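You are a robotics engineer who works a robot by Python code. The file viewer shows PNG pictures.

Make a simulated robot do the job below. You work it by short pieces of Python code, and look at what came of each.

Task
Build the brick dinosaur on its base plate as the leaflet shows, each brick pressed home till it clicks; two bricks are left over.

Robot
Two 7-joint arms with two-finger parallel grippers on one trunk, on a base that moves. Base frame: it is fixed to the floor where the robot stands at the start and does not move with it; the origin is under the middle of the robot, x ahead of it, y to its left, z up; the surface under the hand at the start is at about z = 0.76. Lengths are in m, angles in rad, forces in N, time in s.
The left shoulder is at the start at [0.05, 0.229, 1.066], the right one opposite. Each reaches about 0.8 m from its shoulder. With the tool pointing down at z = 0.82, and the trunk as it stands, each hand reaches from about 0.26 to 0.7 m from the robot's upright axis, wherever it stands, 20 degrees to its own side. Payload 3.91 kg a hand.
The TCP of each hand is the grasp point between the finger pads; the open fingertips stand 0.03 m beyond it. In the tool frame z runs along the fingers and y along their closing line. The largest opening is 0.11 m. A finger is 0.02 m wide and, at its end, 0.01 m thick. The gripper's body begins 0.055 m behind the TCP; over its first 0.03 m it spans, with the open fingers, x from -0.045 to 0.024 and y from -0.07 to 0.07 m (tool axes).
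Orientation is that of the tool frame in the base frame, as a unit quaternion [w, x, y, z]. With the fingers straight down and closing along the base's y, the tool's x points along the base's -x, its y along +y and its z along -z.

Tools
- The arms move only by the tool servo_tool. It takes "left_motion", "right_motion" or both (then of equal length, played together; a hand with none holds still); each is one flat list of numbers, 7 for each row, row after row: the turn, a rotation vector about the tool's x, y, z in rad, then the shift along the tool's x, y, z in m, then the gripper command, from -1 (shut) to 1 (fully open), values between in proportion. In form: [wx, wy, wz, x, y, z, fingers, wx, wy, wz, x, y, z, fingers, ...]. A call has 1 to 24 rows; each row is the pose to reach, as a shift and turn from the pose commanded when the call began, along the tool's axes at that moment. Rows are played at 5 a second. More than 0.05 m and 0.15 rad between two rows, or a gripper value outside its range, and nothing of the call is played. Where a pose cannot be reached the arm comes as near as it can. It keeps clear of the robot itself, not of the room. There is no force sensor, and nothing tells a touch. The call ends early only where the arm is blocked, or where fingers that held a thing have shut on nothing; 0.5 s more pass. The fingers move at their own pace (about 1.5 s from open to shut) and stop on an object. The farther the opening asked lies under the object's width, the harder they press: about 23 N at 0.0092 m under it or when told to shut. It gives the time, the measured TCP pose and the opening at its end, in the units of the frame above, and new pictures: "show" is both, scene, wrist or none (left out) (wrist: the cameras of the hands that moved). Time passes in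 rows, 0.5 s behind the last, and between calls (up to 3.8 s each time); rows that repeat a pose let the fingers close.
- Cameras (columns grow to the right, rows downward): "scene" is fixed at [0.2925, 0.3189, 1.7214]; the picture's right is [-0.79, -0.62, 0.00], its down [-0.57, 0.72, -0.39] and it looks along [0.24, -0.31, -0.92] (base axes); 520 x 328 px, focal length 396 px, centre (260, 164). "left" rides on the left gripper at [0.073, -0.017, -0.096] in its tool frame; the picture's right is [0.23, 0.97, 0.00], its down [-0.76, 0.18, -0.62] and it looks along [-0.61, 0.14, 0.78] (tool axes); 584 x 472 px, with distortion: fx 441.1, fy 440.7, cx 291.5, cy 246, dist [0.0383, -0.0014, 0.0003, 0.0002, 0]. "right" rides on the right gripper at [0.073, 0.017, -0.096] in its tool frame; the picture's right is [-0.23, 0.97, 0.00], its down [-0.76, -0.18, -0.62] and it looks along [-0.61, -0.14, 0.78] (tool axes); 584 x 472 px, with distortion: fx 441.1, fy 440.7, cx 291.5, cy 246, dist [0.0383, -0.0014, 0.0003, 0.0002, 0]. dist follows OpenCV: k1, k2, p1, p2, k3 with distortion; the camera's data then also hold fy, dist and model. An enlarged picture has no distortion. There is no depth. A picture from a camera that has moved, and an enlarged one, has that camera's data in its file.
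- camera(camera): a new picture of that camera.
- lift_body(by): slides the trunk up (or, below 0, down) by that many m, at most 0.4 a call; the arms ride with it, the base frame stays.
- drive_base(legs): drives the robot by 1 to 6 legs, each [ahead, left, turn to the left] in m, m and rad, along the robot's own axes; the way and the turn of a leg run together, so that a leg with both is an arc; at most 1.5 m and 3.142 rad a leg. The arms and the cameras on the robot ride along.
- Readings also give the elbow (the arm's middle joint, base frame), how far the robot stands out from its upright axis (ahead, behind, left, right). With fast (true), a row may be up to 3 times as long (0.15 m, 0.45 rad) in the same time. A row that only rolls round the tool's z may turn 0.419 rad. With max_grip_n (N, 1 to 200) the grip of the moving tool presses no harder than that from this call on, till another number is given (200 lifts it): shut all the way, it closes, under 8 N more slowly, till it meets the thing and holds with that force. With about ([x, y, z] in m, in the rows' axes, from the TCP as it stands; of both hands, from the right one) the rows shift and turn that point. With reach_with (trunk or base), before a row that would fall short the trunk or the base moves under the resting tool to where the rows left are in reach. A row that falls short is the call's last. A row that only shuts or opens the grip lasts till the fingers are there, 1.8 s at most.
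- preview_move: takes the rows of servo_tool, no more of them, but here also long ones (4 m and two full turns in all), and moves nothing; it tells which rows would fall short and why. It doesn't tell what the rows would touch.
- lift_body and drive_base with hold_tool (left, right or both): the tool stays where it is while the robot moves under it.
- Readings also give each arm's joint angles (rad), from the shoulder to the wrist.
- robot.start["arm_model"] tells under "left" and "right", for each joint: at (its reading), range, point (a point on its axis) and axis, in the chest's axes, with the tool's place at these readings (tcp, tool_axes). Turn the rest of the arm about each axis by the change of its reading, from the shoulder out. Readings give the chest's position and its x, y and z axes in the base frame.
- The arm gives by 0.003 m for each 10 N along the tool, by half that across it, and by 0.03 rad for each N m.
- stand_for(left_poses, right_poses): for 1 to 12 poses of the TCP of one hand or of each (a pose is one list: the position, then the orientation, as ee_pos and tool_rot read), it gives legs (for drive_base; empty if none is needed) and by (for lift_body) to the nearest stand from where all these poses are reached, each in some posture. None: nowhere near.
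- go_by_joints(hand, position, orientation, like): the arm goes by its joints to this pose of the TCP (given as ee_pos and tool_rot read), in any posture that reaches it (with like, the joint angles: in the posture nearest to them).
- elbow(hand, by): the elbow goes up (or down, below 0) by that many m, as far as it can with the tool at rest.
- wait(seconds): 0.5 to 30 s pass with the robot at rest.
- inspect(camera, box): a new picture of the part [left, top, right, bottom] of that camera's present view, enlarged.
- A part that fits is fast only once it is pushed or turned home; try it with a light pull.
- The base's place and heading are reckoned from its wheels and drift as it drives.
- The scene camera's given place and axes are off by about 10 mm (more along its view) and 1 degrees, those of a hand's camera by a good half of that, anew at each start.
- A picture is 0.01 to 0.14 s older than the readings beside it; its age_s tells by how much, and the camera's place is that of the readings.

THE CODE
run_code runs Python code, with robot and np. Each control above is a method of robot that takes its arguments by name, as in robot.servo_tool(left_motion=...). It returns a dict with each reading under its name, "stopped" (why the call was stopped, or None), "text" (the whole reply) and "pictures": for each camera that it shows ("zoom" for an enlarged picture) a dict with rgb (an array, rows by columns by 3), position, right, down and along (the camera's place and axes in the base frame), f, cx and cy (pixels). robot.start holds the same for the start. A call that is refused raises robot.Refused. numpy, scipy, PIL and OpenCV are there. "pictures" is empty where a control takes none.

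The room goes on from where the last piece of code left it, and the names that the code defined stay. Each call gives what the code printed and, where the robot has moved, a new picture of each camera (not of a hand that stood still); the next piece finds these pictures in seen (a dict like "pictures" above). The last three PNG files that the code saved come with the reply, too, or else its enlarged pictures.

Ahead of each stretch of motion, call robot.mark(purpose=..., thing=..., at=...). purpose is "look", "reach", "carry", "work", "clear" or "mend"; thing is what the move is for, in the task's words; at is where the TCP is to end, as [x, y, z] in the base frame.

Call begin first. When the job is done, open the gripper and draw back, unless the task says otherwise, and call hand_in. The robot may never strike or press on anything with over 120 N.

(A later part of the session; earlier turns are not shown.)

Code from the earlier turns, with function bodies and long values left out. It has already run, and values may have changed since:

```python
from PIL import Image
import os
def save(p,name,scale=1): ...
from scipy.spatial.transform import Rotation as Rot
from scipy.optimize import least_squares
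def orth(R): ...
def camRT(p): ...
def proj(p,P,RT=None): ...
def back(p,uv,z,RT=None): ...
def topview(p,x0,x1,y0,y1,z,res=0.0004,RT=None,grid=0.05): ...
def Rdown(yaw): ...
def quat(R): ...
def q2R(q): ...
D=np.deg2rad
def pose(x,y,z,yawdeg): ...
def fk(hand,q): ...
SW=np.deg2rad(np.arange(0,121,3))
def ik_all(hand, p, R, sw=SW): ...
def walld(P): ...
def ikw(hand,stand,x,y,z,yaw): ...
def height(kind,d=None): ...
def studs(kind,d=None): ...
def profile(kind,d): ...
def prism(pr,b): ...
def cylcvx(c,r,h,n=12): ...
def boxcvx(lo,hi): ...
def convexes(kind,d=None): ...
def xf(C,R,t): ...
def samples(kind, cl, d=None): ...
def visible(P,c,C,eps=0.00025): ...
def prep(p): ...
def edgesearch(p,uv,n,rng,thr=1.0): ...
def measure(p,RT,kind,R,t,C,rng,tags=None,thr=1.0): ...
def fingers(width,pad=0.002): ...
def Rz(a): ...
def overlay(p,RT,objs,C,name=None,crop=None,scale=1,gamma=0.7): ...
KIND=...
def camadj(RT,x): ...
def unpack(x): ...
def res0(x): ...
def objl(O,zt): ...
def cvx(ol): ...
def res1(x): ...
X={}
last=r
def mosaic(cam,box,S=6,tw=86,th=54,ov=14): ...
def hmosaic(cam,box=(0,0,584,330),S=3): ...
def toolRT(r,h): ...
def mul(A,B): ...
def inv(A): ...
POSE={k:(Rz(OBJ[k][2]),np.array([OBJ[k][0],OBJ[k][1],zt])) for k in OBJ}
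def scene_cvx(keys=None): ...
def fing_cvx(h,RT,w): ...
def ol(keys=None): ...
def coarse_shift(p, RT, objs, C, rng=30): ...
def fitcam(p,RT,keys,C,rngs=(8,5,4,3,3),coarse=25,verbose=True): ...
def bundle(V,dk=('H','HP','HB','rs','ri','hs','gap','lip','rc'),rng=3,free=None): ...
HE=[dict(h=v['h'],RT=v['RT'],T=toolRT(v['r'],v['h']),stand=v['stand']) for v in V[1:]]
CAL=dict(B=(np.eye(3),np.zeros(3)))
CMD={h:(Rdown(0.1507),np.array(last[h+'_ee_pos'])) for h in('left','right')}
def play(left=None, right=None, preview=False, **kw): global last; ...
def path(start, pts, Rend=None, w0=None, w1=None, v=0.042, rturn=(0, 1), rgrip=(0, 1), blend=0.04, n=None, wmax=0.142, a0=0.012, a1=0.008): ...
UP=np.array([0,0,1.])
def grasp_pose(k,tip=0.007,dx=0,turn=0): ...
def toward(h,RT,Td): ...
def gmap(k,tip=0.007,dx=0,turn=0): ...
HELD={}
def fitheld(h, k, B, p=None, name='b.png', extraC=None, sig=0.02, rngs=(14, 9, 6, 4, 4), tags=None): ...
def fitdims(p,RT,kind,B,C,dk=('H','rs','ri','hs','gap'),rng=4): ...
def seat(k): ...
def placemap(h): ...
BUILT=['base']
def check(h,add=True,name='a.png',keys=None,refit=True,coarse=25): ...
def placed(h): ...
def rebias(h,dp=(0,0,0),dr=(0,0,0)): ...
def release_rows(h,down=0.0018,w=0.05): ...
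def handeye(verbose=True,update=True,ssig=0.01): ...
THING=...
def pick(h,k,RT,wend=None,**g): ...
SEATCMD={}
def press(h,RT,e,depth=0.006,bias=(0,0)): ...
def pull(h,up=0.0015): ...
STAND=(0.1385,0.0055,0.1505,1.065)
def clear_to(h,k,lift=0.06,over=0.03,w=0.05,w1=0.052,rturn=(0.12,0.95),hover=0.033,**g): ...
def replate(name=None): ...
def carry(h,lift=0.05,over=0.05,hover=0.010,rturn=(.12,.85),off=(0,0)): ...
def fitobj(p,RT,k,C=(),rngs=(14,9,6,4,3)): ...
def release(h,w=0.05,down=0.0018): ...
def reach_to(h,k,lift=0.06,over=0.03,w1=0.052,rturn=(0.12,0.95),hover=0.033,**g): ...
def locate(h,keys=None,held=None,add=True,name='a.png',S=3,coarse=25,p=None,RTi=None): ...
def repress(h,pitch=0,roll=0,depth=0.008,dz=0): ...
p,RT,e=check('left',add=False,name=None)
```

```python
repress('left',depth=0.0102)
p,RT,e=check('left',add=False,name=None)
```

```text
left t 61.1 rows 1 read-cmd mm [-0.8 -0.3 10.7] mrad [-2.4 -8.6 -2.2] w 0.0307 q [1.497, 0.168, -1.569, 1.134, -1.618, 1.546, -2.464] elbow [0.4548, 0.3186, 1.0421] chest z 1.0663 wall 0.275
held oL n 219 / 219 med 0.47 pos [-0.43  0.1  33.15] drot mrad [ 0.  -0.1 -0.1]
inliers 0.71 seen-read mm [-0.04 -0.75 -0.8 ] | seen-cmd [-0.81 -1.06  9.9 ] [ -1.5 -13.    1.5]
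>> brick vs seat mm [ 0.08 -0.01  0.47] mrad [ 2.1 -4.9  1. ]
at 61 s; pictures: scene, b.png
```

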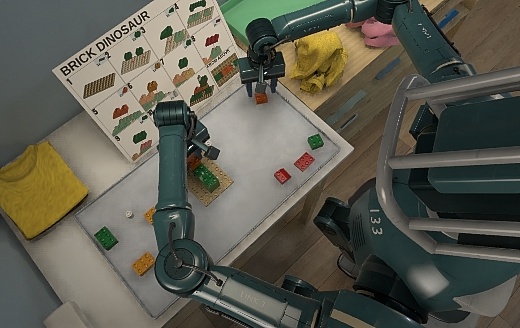

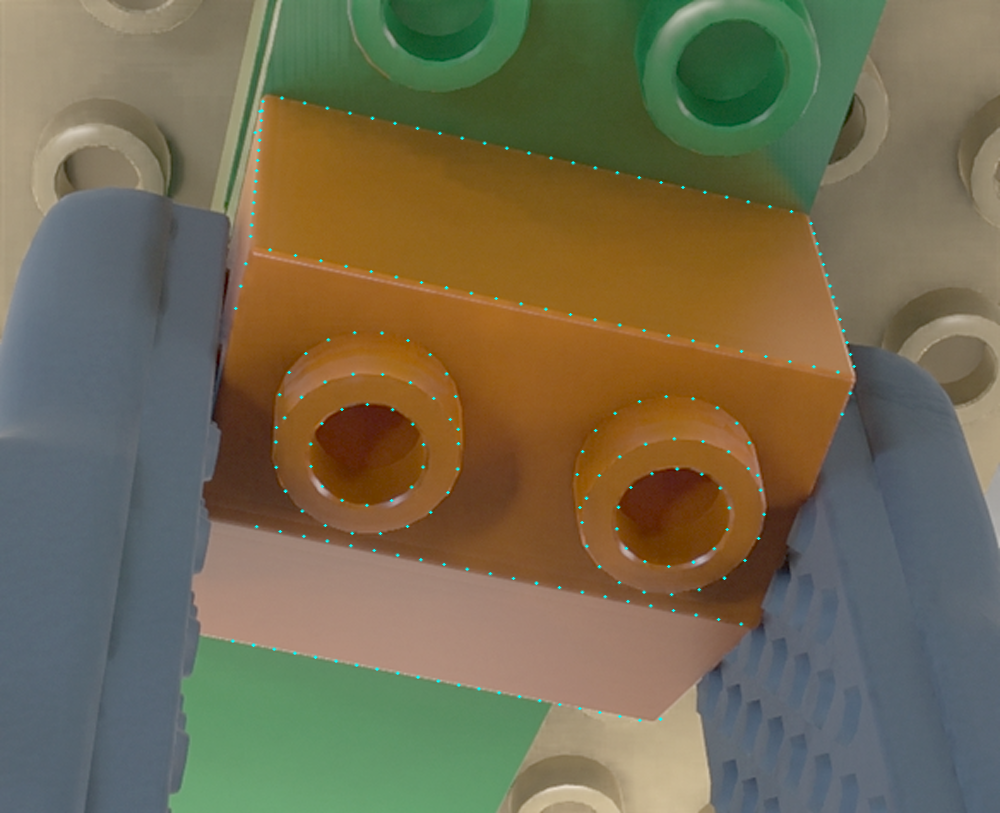

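```python
SEATCMD['left']=(SEATCMD['left'][0],SEATCMD['left'][1]+0.001*UP)
pull('left'); p,RT,e=check('left',add=False,name=None,refit=False)
assert e[1][2]<0.0008
def clear_to(h,k,lift=0.06,over=0.03,w=0.05,w1=0.052,rturn=(0.12,0.95),hover=0.033,off=(0,0,0),dyaw=0,down=0.0018,**g):
    kk=placed(h); G=grasp_pose(k,**g); rows,st=release_rows(h,w=w,down=down); end=G[1]+hover*UP+off
    rows+=path(st,[st[1]+lift*UP]+([end+over*UP] if over else [])+[end],Rz(dyaw)@G[0],w,w1,rturn=rturn,rgrip=(.2,.8))
    robot.mark(purpose='clear',thing=THING[kk],at=end.tolist()); play(**{h:rows})
q,mg,E,d=ikw('left',STAND,0.645,0.315,0.865,-5); i=np.argmin(abs(SW-D(90))); print(q[i].round(2),walld(E).min())
clear_to('left','y22',lift=0.05,over=0,off=(-0.02,0.045,0.035),dyaw=D(4),tip=0.005)
replate('b.png')
p,RT=locate('left')
```

```text
left t 61.9 rows 2 read-cmd mm [-1.   0.1  1.4] mrad [-1.8 -0.6 -0.2] w 0.0307 q [1.503, 0.168, -1.567, 1.134, -1.607, 1.559, -2.464] elbow [0.4539, 0.3147, 1.0458] chest z 1.0662 wall 0.279
inliers 0.72 seen-read mm [ 0.17 -1.16 -4.22] | seen-cmd [-0.81 -1.07 -2.82] [ -1.  -12.8   1.7]
>> brick vs seat mm [ 0.08 -0.01  0.46] mrad [ 2.5 -4.7  1.1]
[ 1.55  0.68 -1.57  1.37 -1.58  1.55 -2.68] 0.15420135389280004
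left t 65.0 rows 12 read-cmd mm [ 0.2 -1.8 -0.1] mrad [ 0.1  2.  -1.4] w 0.0528 q [1.525, 0.675, -1.534, 1.375, -1.606, 1.576, -2.67] elbow [0.3789, 0.4552, 1.0579] chest z 1.0663 wall 0.153
plate moved since start mm [-3.57 -1.68  0.  ] mrad -5.8 med 0.32
inliers 0.83 seen-read mm [-0.94  0.93  0.33] | seen-cmd [-0.78 -0.88  0.25] [ 0.3  3.3 -2.1]
at 65 s; pictures: scene, left, b.png, a.png
```

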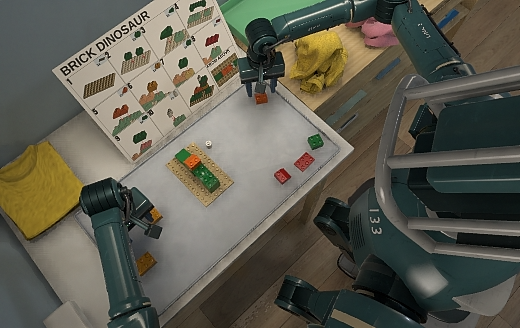

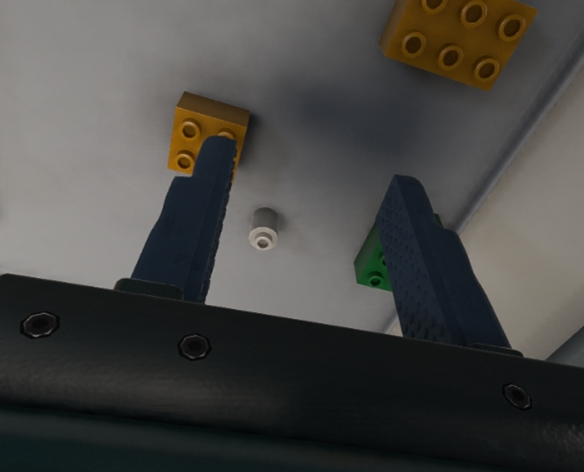

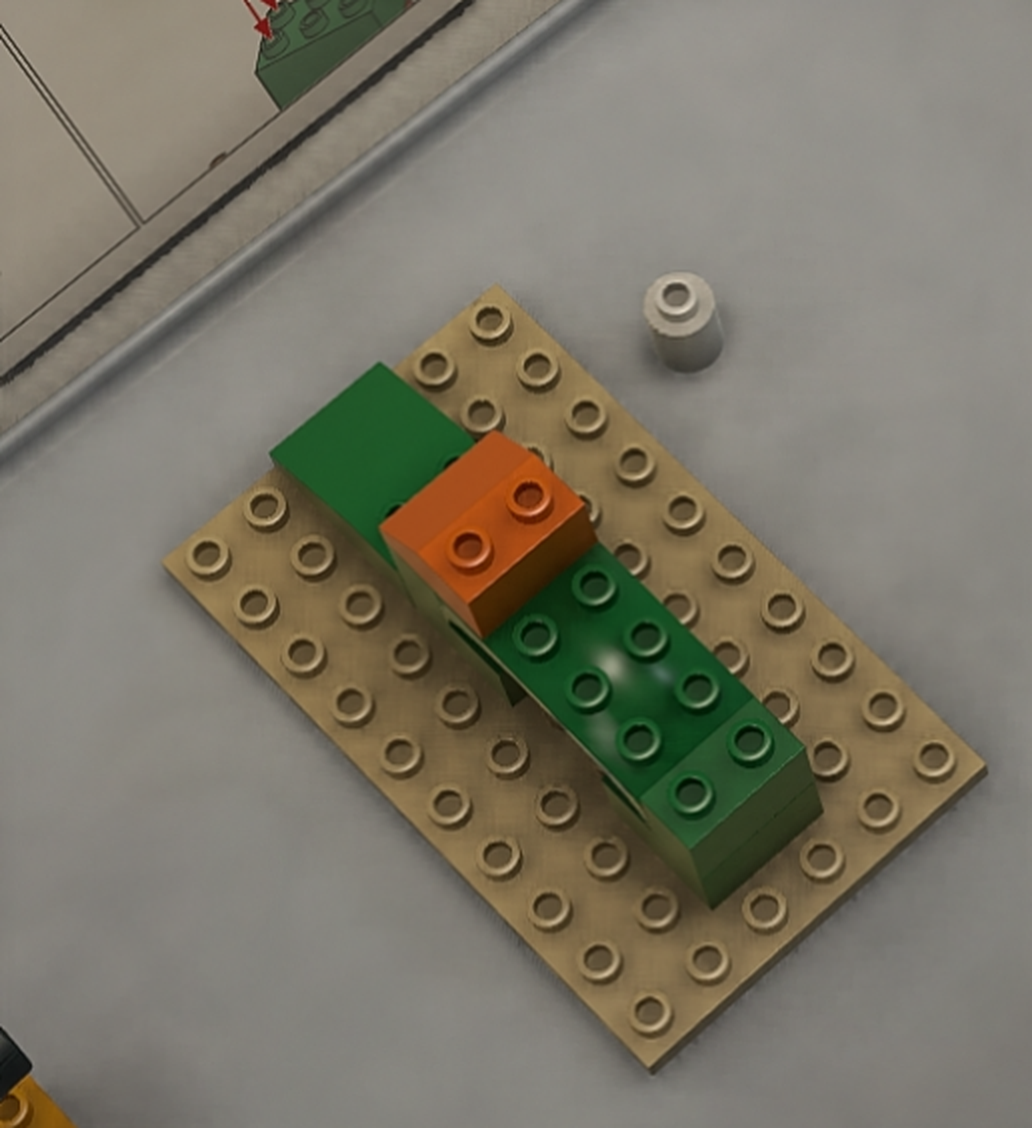

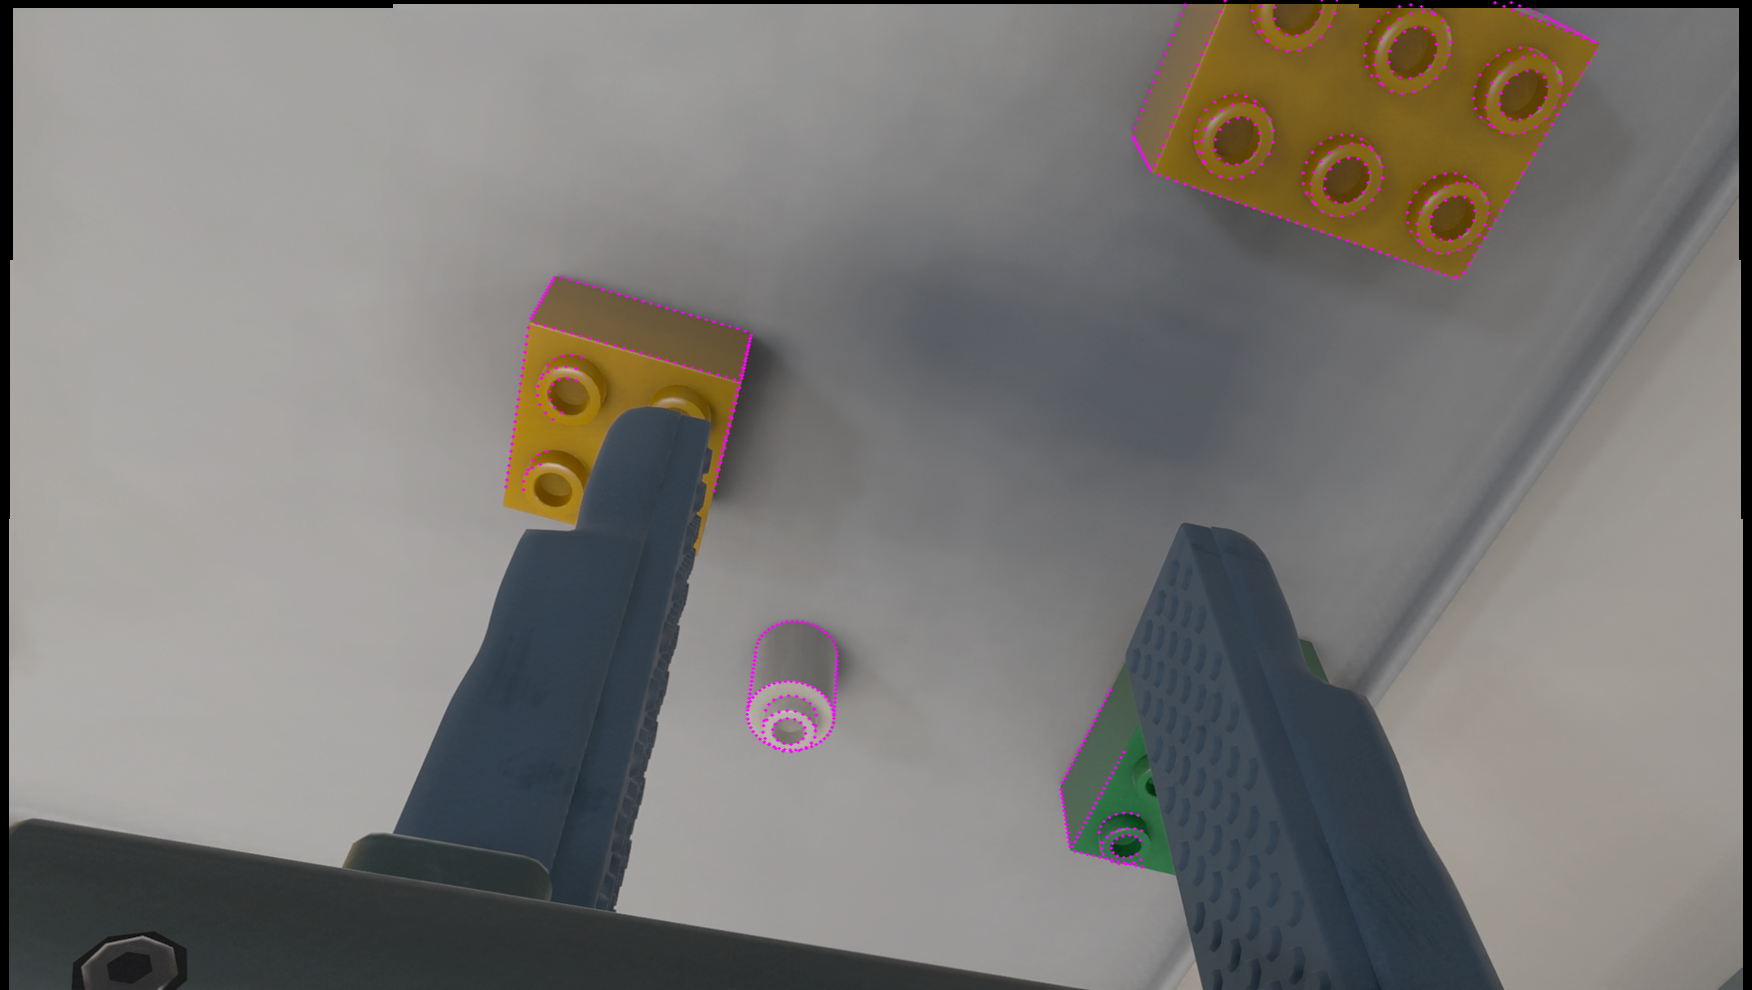

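```python
rebias('left',(-0.65,-0.9,-0.3))
p,RT=locate('right',name=None,add=False)
d=pick('right','oR',RT,tip=0.0035,dx=0.002)
assert d<0.003 and last['right_width']>0.028
carry('right',0.07,0.05,off=(-0.0035,0))
p,RT,e=check('right')
```

```text
inliers 0.83 seen-read mm [-0.77 -0.11 -1.2 ] | seen-cmd [-0.71  0.13 -0.37] [ 2.4 -1.7  3.6]
right t 66.9 rows 5 read-cmd mm [-1.2 -0.3 -0.3] mrad [3.8 2.1 2.9] w 0.0308 q [1.459, 0.822, -1.665, 1.607, -1.651, 1.4, -1.48] elbow [0.4771, -0.3896, 1.0399] chest z 1.0663 wall 0.153
held oR n 224 / 224 med 0.66 pos [ 2.17 -0.19 32.95] drot mrad [ 1.1 -5.8  6.9]
right t 70.1 rows 14 read-cmd mm [-1.4  0.8 -0.3] mrad [ 2.2 -3.9  1.4] w 0.0311 q [1.538, 0.056, -1.613, 1.185, -1.583, 1.515, -1.726] elbow [0.5302, -0.1635, 1.0535] chest z 1.067 wall 0.156
held oR n 225 / 225 med 0.72 pos [ 2.3  -0.02 32.6 ] drot mrad [-7.2 -4.  -0. ]
inliers 0.65 seen-read mm [ 0.75 -0.21 -0.96] | seen-cmd [-0.6   0.64 -1.28] [-0.7 -8.5  2.4]
>> brick vs seat mm [-4.04  0.72  9.06] mrad [  7.7 -12.5   2.4]
at 70 s; pictures: scene, right, b.png, a.png
```

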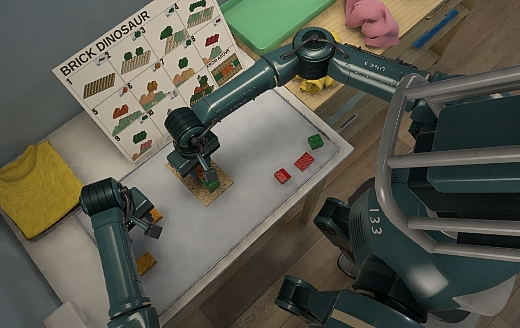

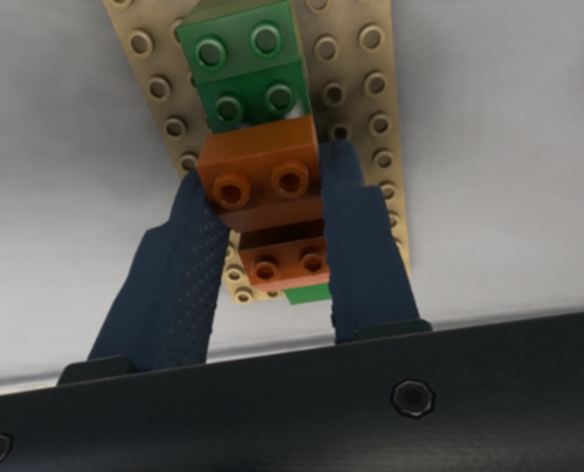

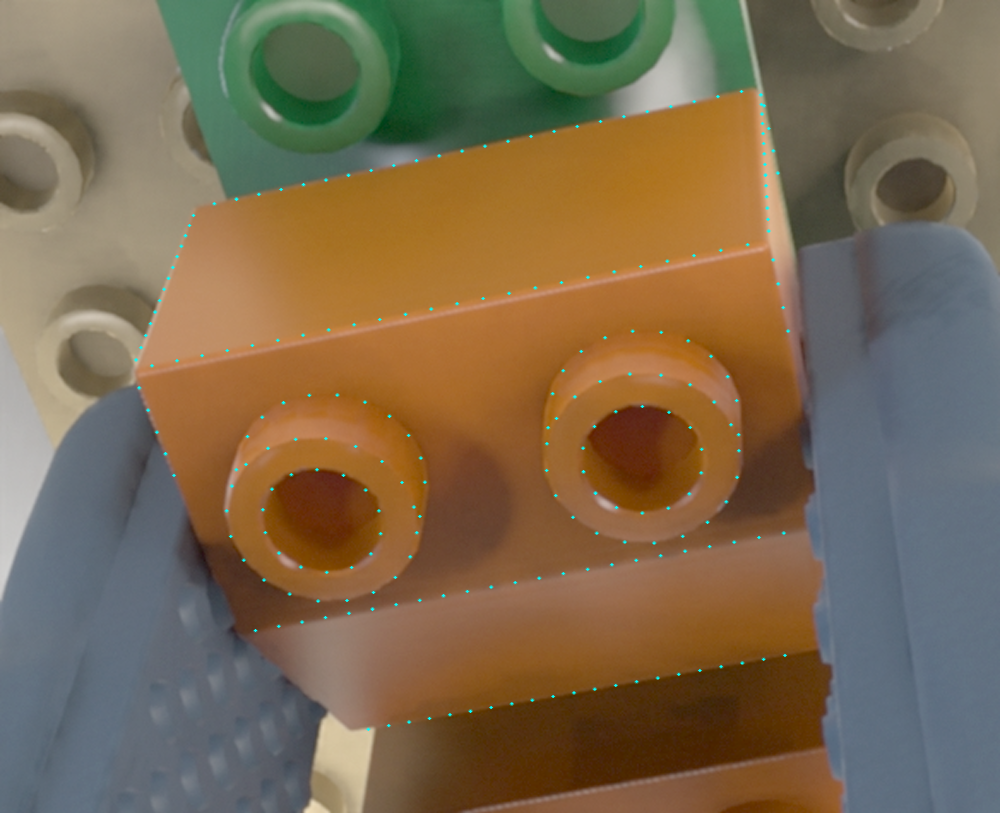

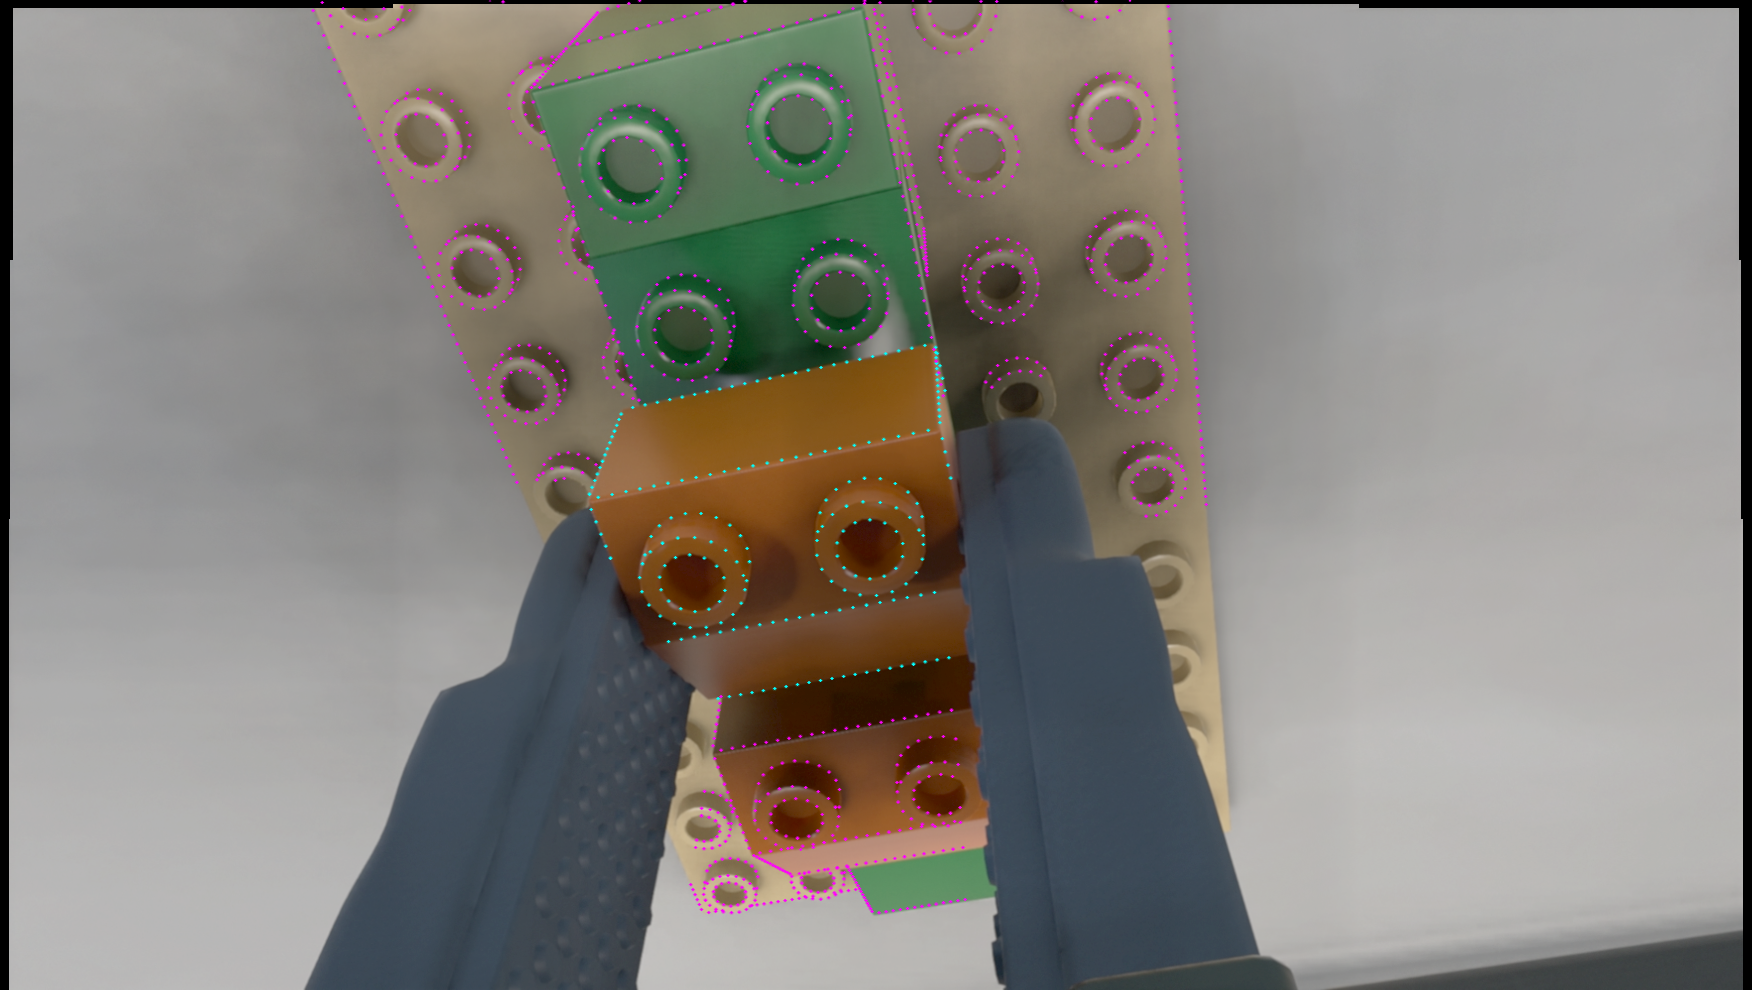

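```python
B=HELD['right'][1]; fitdims(p,X['right'],'s22',B,xf(convexes('s22'),*B)+fingers(.0316),dk=('H','lip','gap','hs','rs','ri'))
press('right',RT,e,depth=0.007)
p,RT,e=check('right',add=False,name=None)
```

```text
med 0.35 dpose [-6.54 15.78 -4.78  0.34  0.17 -0.33] {'H': 18.77, 'lip': 6.94, 'gap': 0.28, 'hs': 3.96, 'rs': 4.68, 'ri': 2.89}
right t 71.8 rows 7 read-cmd mm [-0.1  1.  11.1] mrad [ 4.4 -1.9 -0.4] w 0.0311 q [1.525, 0.051, -1.614, 1.152, -1.581, 1.511, -1.749] elbow [0.5264, -0.1608, 1.0529] chest z 1.0669 wall 0.156
held oR n 224 / 225 med 0.58 pos [ 2.27 -0.12 32.6 ] drot mrad [-2.4 -2.1 -2. ]
inliers 0.66 seen-read mm [-0.25 -1.54 -1.11] | seen-cmd [-0.35 -0.49  9.99] [ 5.5 -9.7 -2.2]
>> brick vs seat mm [ 0.38 -0.98  4.23] mrad [11.8 -5.4 -2.6]
at 72 s; pictures: scene, right, b.png
```

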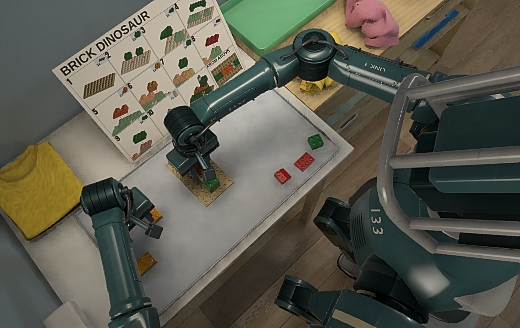

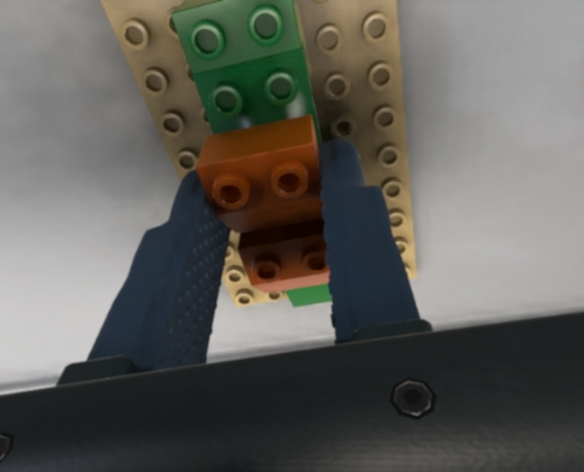

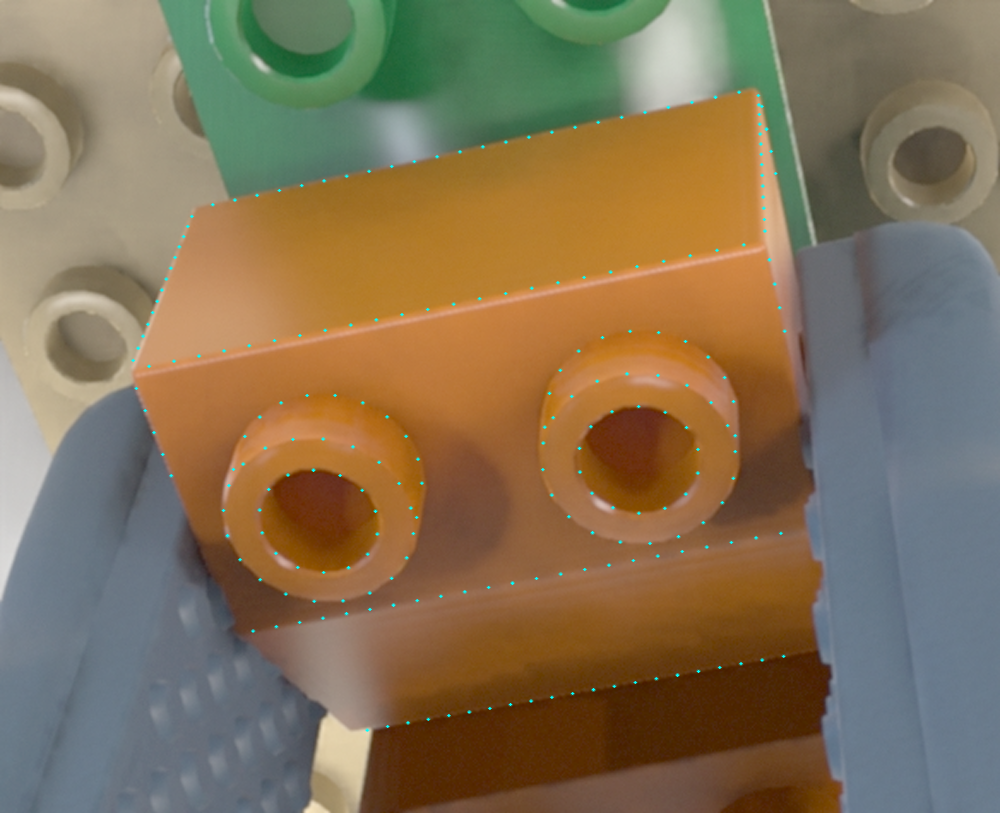

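```python
def fit6(p,RT,k,C,P0=None,rngs=(6,4,4)):
    B=P0 or POSE[k]
    for rng in rngs:
        m=measure(p,RT,KIND[k],*B,C+xf(convexes(KIND[k]),*B),rng)
        s=least_squares(lambda x:((proj(p,m['P']@camadj(B,x)[0].T+camadj(B,x)[1],RT)-m['uv'])*m['n']).sum(1)*m['w'],np.zeros(6),loss='cauchy',f_scale=.8,x_scale=[30]*3+[1]*3); B=camadj(B,s.x)
    e=mul(inv(POSE[k]),B); print(k,'n',len(m['w']),'med',np.median(abs(s.fun)).round(2),(e[1]*1e3).round(2),(Rot.from_matrix(e[0]).as_rotvec()*1e3).round(1)); return B
Cf=fing_cvx('right',RT,.0311)+xf(convexes('s22'),*mul(mul(RT,inv(X['right'])),HELD['right'][1]))
for k in('base','arch','oL'): fit6(p,RT,k,Cf+scene_cvx([q for q in BUILT if q!=k]))
sv=dict(POSE); replate('b.png'); POSE.update(sv)
overlay(p,RT,ol(BUILT),Cf+scene_cvx(BUILT),'a.png',gamma=.6);
```

```text
base n 723 med 0.48 [ 0.1  -0.01 -0.27] [ 0.5 -3.4  0.1]
arch n 251 med 0.5 [-0.3  -0.01 -0.46] [-0.6 13.6  0.1]
oL n 163 med 0.39 [ 0.95 -0.04 -0.61] [  5.1 -10.3   6.8]
plate moved since start mm [-3.59 -1.59  0.  ] mrad -5.5 med 0.48
at 72 s; pictures: b.png, a.png
```

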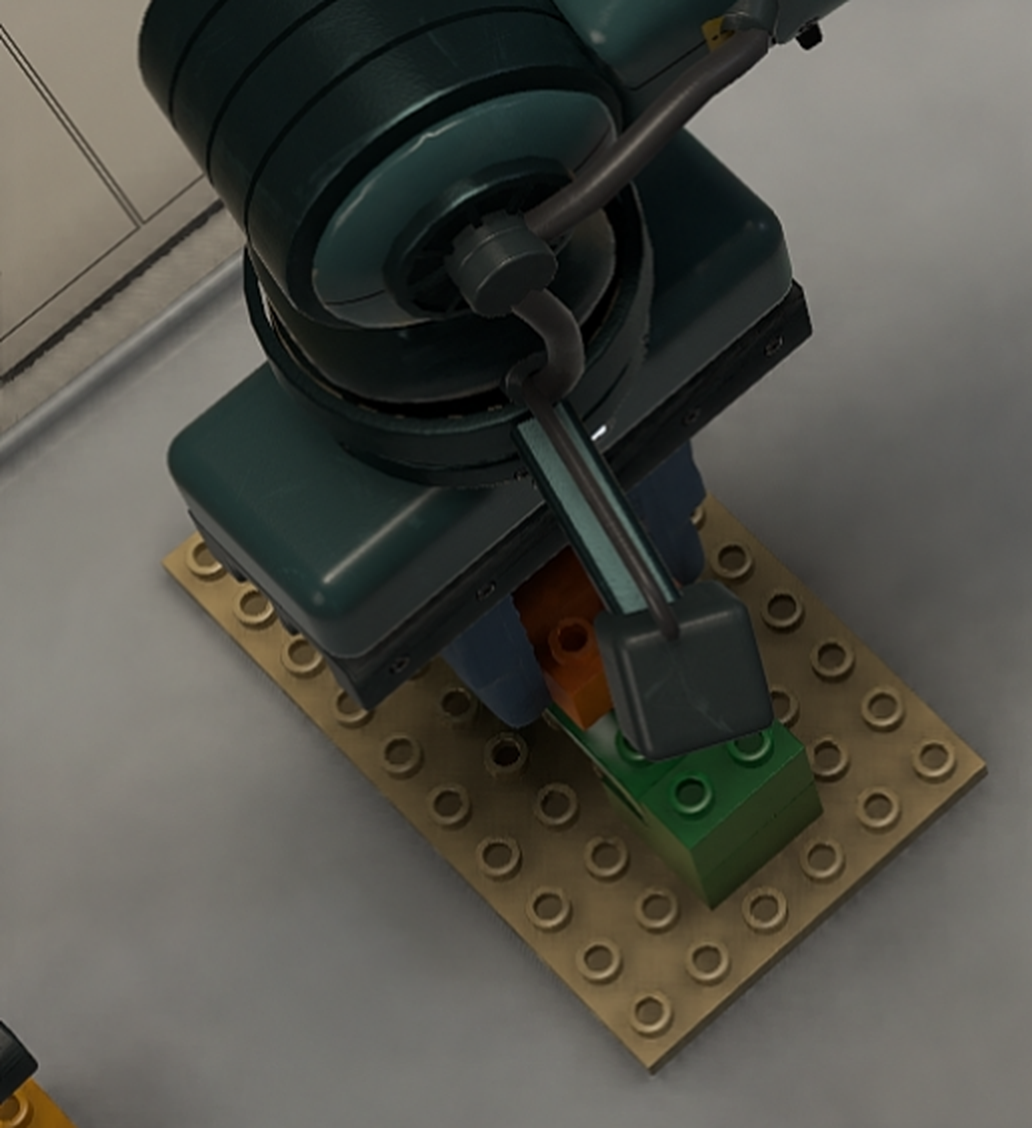

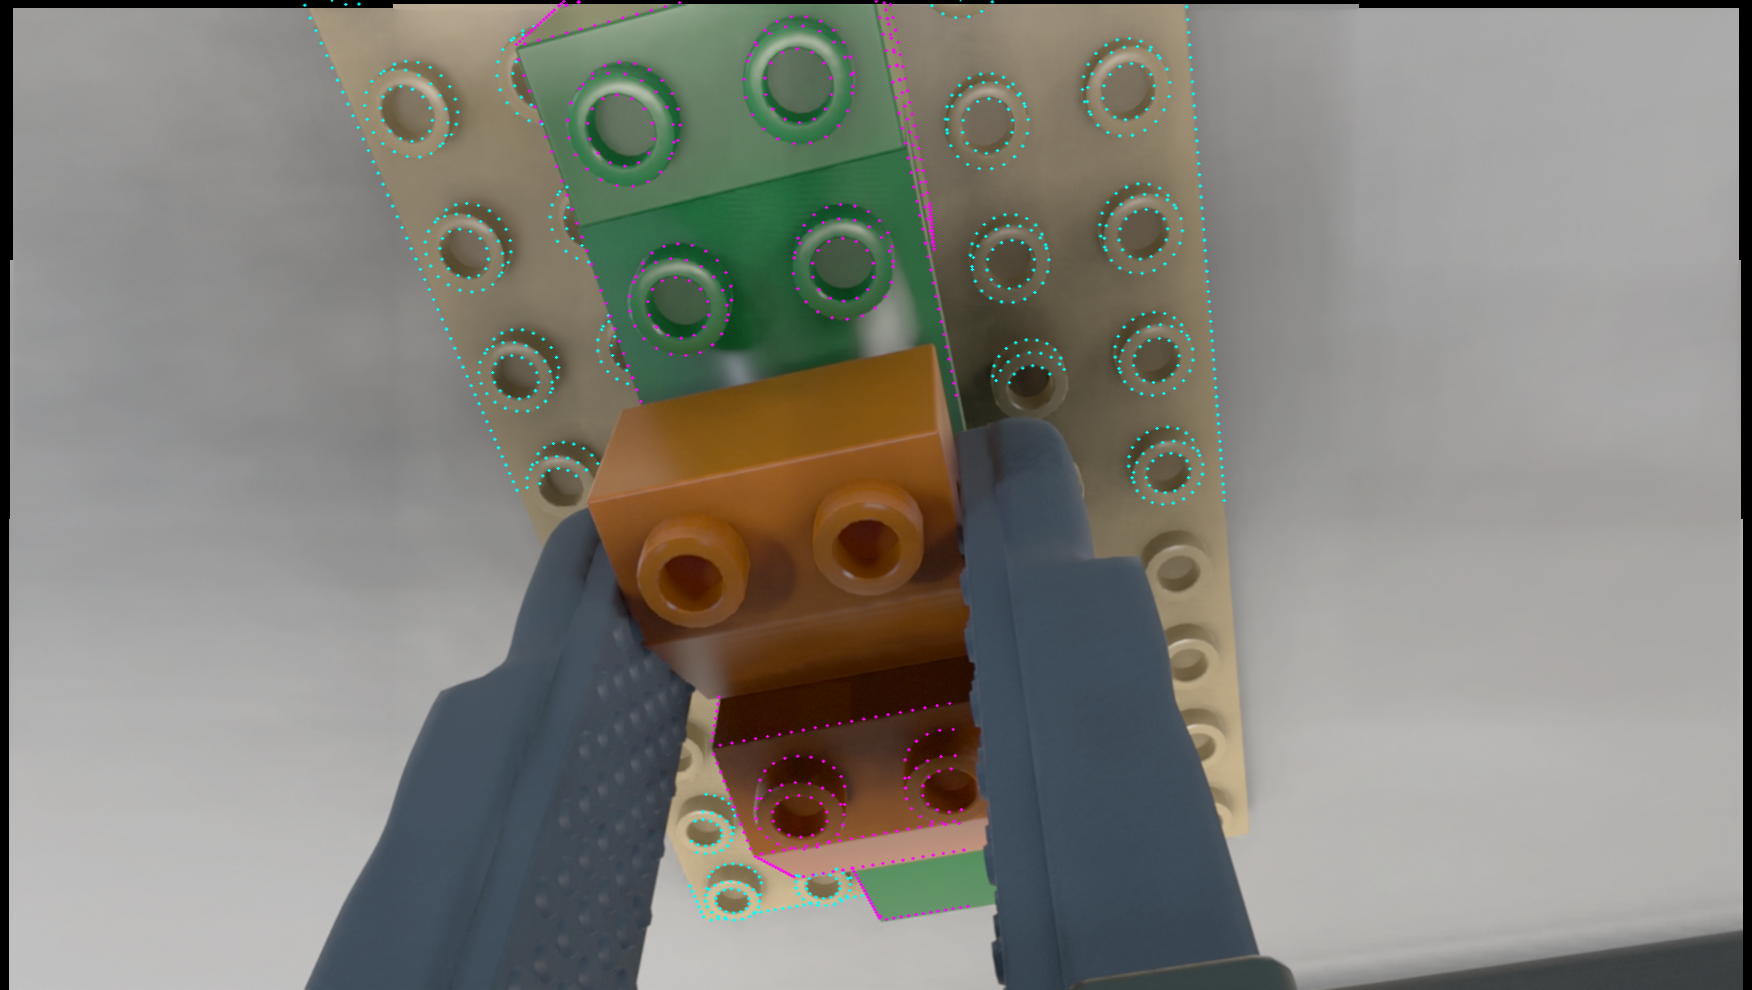

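```python
def nudge(h,dx,dy,roll=0,pitch=0,zs=(0.0038,0.0035,0.0025),fr=(0,0.7,1),purpose='mend'):
    k,B=HELD[h]; T0_=SEATCMD[h]; rows=[]
    for z,f in zip(zs,fr):
        Tc=mul(mul(mul(T0_,B),(Rot.from_rotvec([roll,pitch,0]).as_matrix(),np.array([dx*f,dy*f,0]))),inv(B)); rows.append((Tc[0],Tc[1]+z*UP,0))
    SEATCMD[h]=Tc; robot.mark(purpose=purpose,thing=THING[k],at=Tc[1].tolist()); play(**{h:rows})
nudge('right',-0.0002,0.001,roll=-0.004)
p,RT,e=check('right',add=False,name=None)
```

```text
right t 72.9 rows 3 read-cmd mm [0.2 0.8 0.8] mrad [ 4.6  1.8 -0.2] w 0.0311 q [1.525, 0.044, -1.614, 1.143, -1.576, 1.517, -1.751] elbow [0.5281, -0.1622, 1.0495] chest z 1.0678 wall 0.156
held oR n 225 / 225 med 0.55 pos [ 2.23 -0.11 32.67] drot mrad [ 0.  -0.6 -0.5]
inliers 0.65 seen-read mm [-0.43 -1.2  -0.91] | seen-cmd [-0.2  -0.4  -0.11] [ 4.5 -4.1  2.4]
>> brick vs seat mm [0.18 0.07 3.57] mrad [ 6.  -0.5  2.4]
at 73 s; pictures: scene, b.png
```

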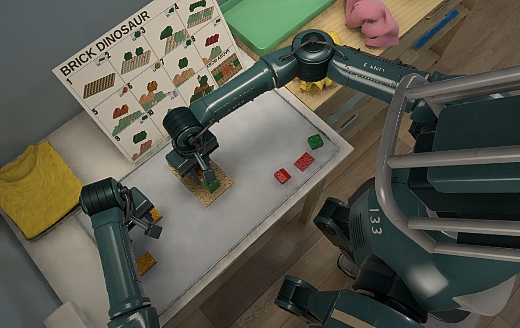

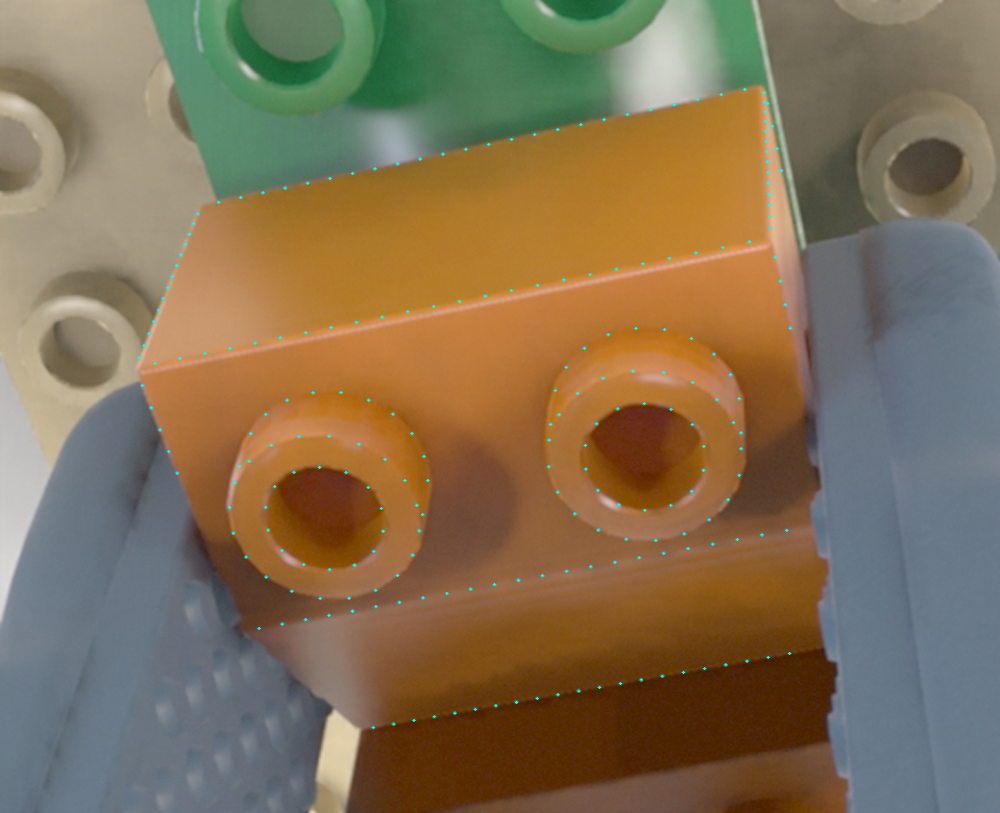

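```python
repress('right',depth=0.007)
p,RT,e=check('right',add=False,name=None)
```

```text
right t 73.7 rows 3 read-cmd mm [-1.2  0.5  7.4] mrad [ 6.4 -0.3 -2.4] w 0.0311 q [1.52, 0.042, -1.618, 1.141, -1.581, 1.51, -1.751] elbow [0.5283, -0.1601, 1.0514] chest z 1.0667 wall 0.156
held oR n 226 / 226 med 0.54 pos [ 2.19 -0.09 32.71] drot mrad [-1.  -0.2 -1.2]
inliers 0.64 seen-read mm [ 0.92 -0.95 -0.56] | seen-cmd [-0.25 -0.45  6.83] [ 6.6 -5.5  3.1]
>> brick vs seat mm [0.2  0.1  0.97] mrad [ 9.2 -1.8  4.3]
at 74 s; pictures: scene, right, b.png
```

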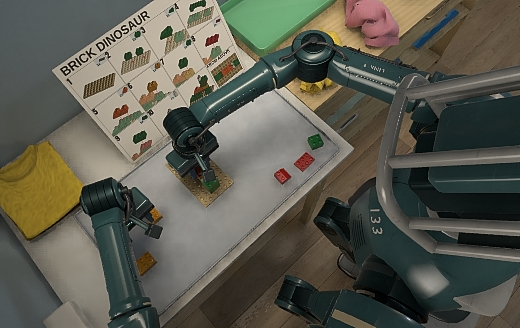

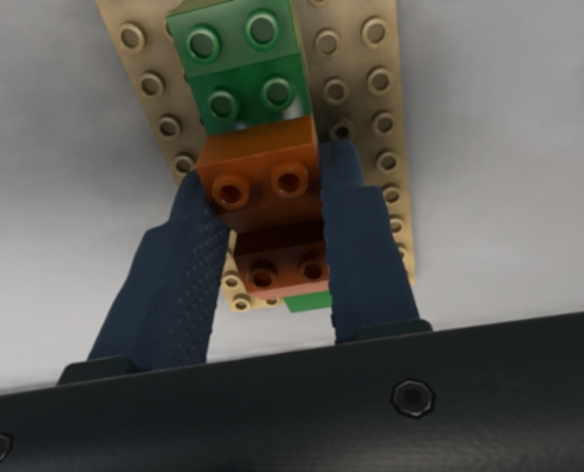

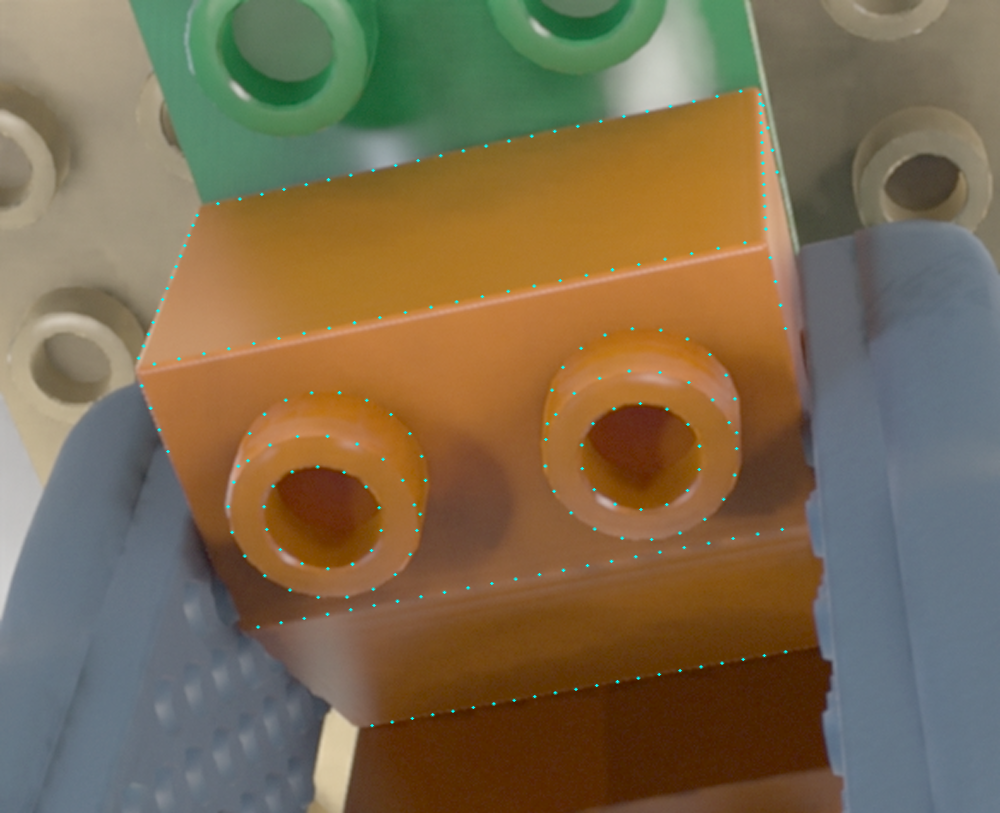

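```python
repress('right',depth=0.0105,roll=-0.005)
p,RT,e=check('right',add=False,name=None)
```

```text
right t 74.3 rows 2 read-cmd mm [-1.3  0.6 10.8] mrad [ 3.1 -4.5 -0.3] w 0.0311 q [1.52, 0.035, -1.621, 1.134, -1.583, 1.513, -1.751] elbow [0.5274, -0.1567, 1.0506] chest z 1.0669 wall 0.156
held oR n 226 / 226 med 0.57 pos [ 2.25  0.02 32.58] drot mrad [-4.7 -0.2 -2. ]
inliers 0.63 seen-read mm [ 0.93 -0.96 -1.35] | seen-cmd [-0.36 -0.33  9.45] [ 2.9 -9.5  2.7]
>> brick vs seat mm [0.17 0.22 0.2 ] mrad [ 5.9 -6.5  5.9]
at 74 s; pictures: scene, b.png
```

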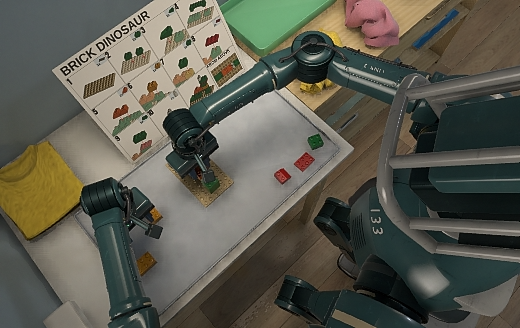

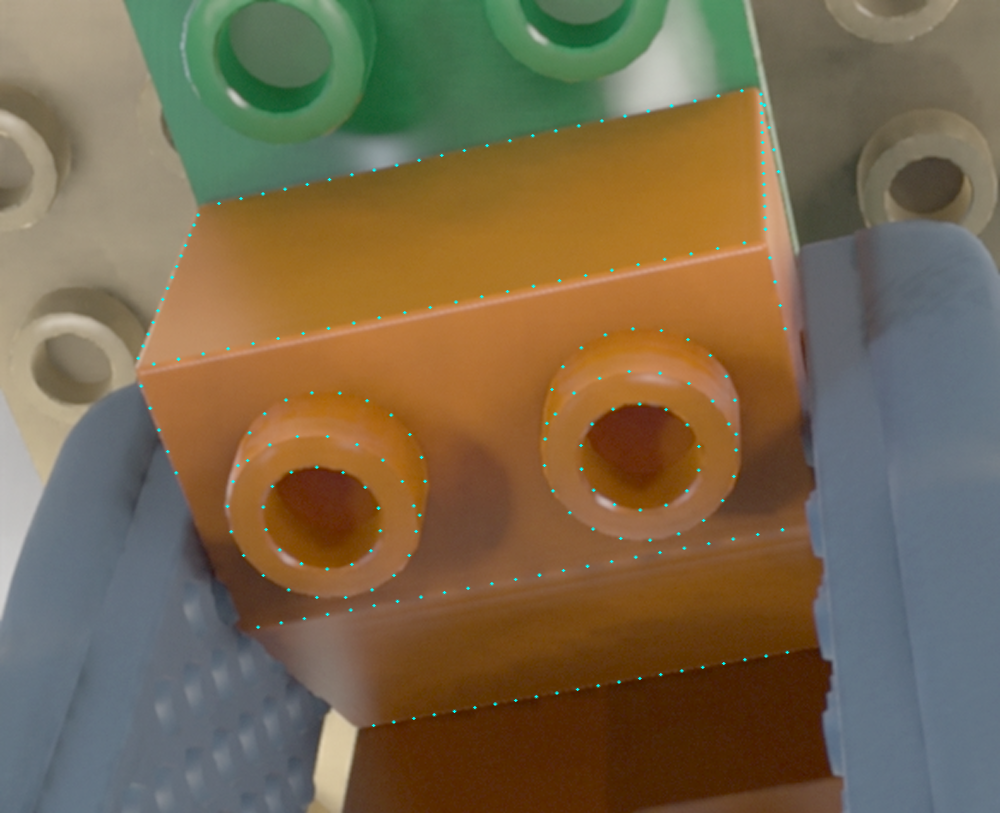

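```python
SEATCMD['right']=(SEATCMD['right'][0],SEATCMD['right'][1]+0.0002*UP)
pull('right'); p,RT,e=check('right',add=False,name=None,refit=False)
fs=sorted(os.listdir('pics'),key=lambda s:int(s.split('_')[0]) if s.split('_')[0].isdigit() else -1); print(len(fs)); print([f for f in fs if 'zoom' not in f]); print(fs[-4:])
im=Image.open('pics/'+[f for f in fs if f.endswith('.png')][-1]); print(im.info)
```

```text
right t 75.1 rows 2 read-cmd mm [-0.4  0.2 -0.5] mrad [-0.4  1.8 -2.3] w 0.0311 q [1.525, 0.037, -1.62, 1.138, -1.578, 1.524, -1.747] elbow [0.5287, -0.1561, 1.0516] chest z 1.0665 wall 0.156
inliers 0.63 seen-read mm [-0.02 -0.59 -2.26] | seen-cmd [-0.41 -0.35 -2.76] [  3.2 -10.7   2.5]
>> brick vs seat mm [0.16 0.21 0.19] mrad [ 6.3 -7.6  5.7]
1466
['000_scene.png', '000_left.json', '000_left.png', '000_scene.json', '000_right.png', '000_right.json', '001_scene.png', '001_right.png', '001_right.json', '001_left.png', '001_left.json', '001_scene.json', '003_scene.json', '003_scene.png', '040_right.png', '040_right.json', '053_left.png', '053_left.json', '066_scene.json', '066_scene.png', '080_scene.png', '080_right.json', '080_right.png', '080_scene.json', '080_left.json', '080_left.png', '082_scene.png', '082_right.png', '082_right.json', '082_left.png', '082_left.json', '082_scene.json', '083_scene.json', '083_scene.png', '093_left.json', '093_left.png', '100_scene.json', '100_scene.png', '101_scene.png', '101_scene.json', '102_scene.png', '102_left.png', '102_scene.json', '102_right.png', '102_left.json', '102_right.json', '127_scene.json', '127_scene.png', '130_left.json', '130_right.json', '130_right.png', '130_left.png', '130_scene.json', '130_scene.png', '145_scene.json', '145_right.json', '145_right.png', '145_scene.png', '145_left.png', '145_left.json',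 '169_left.json', '169_scene.png', '169_scene.json', '169_right.png', '169_right.json', '169_left.png', '198_right.json', '198_scene.json', '198_left.json', '198_left.png', '198_scene.png', '198_right.png', '214_scene.png', '214_scene.json', '214_left.json', '214_right.png', '214_right.json', '214_left.png', '230_right.json', '230_left.json', '230_right.png', '230_scene.json', '230_left.png', '230_scene.png', '247_right.png', '247_left.png', '247_scene.json', '247_scene.png', '247_left.json', '247_right.json', '278_right.json', '278_left.json', '278_right.png', '278_scene.png', '278_scene.json', '278_left.png', '294_right.json', '294_right.png', '294_left.json', '294_scene.png', '294_scene.json', '294_left.png', '312_left.png', '312_scene.json', '312_scene.png', '312_left.json', '312_right.json', '312_right.png', '351_scene.json', '351_left.json', '351_right.png', '351_left.png', '351_scene.png', '351_right.json', '370_left.png', '370_scene.json', '370_right.json', '370_scene.png', '370_right.png', '370_left.json', '415_scene.json', '415_left.json', '415_right.json', '415_scene.png', '415_right.png', '415_left.png', '450_left.json', '450_scene.png', '450_scene.json', '450_right.png', '450_right.json', '450_left.png', '474_scene.json', '474_scene.png', '474_left.png', '474_right.json', '474_left.json', '474_right.png', '523_right.png', '523_left.json', '523_scene.png', '523_right.json', '523_scene.json', '523_left.png', '553_scene.json', '553_right.json', '553_right.png', '553_left.json', '553_left.png', '553_scene.png', '594_right.json', '594_left.json', '594_scene.png', '594_left.png', '594_scene.json', '594_right.png', '610_left.json', '610_right.png', '610_right.json', '610_scene.json', '610_scene.png', '610_left.png', '641_scene.json', '641_right.png', '641_left.png',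 '641_scene.png', '641_left.json', '641_right.json', '672_scene.png', '672_left.json', '672_left.png', '672_right.json', '672_right.png', '672_scene.json', '688_scene.png', '688_scene.json', '688_left.json', '688_left.png', '688_right.json', '688_right.png', '706_right.png', '706_right.json', '706_scene.json', '706_scene.png', '706_left.json', '706_left.png', '722_left.json', '722_right.json', '722_right.png', '722_scene.json', '722_scene.png', '722_left.png', '738_right.png', '738_scene.json', '738_left.json', '738_scene.png', '738_right.json', '738_left.png']
['751_zoom.json', '751_zoom.png', '752_zoom.png', '752_zoom.json']
{}
at 75 s; pictures: scene, 750_zoom.png, 751_zoom.png, 752_zoom.png
```

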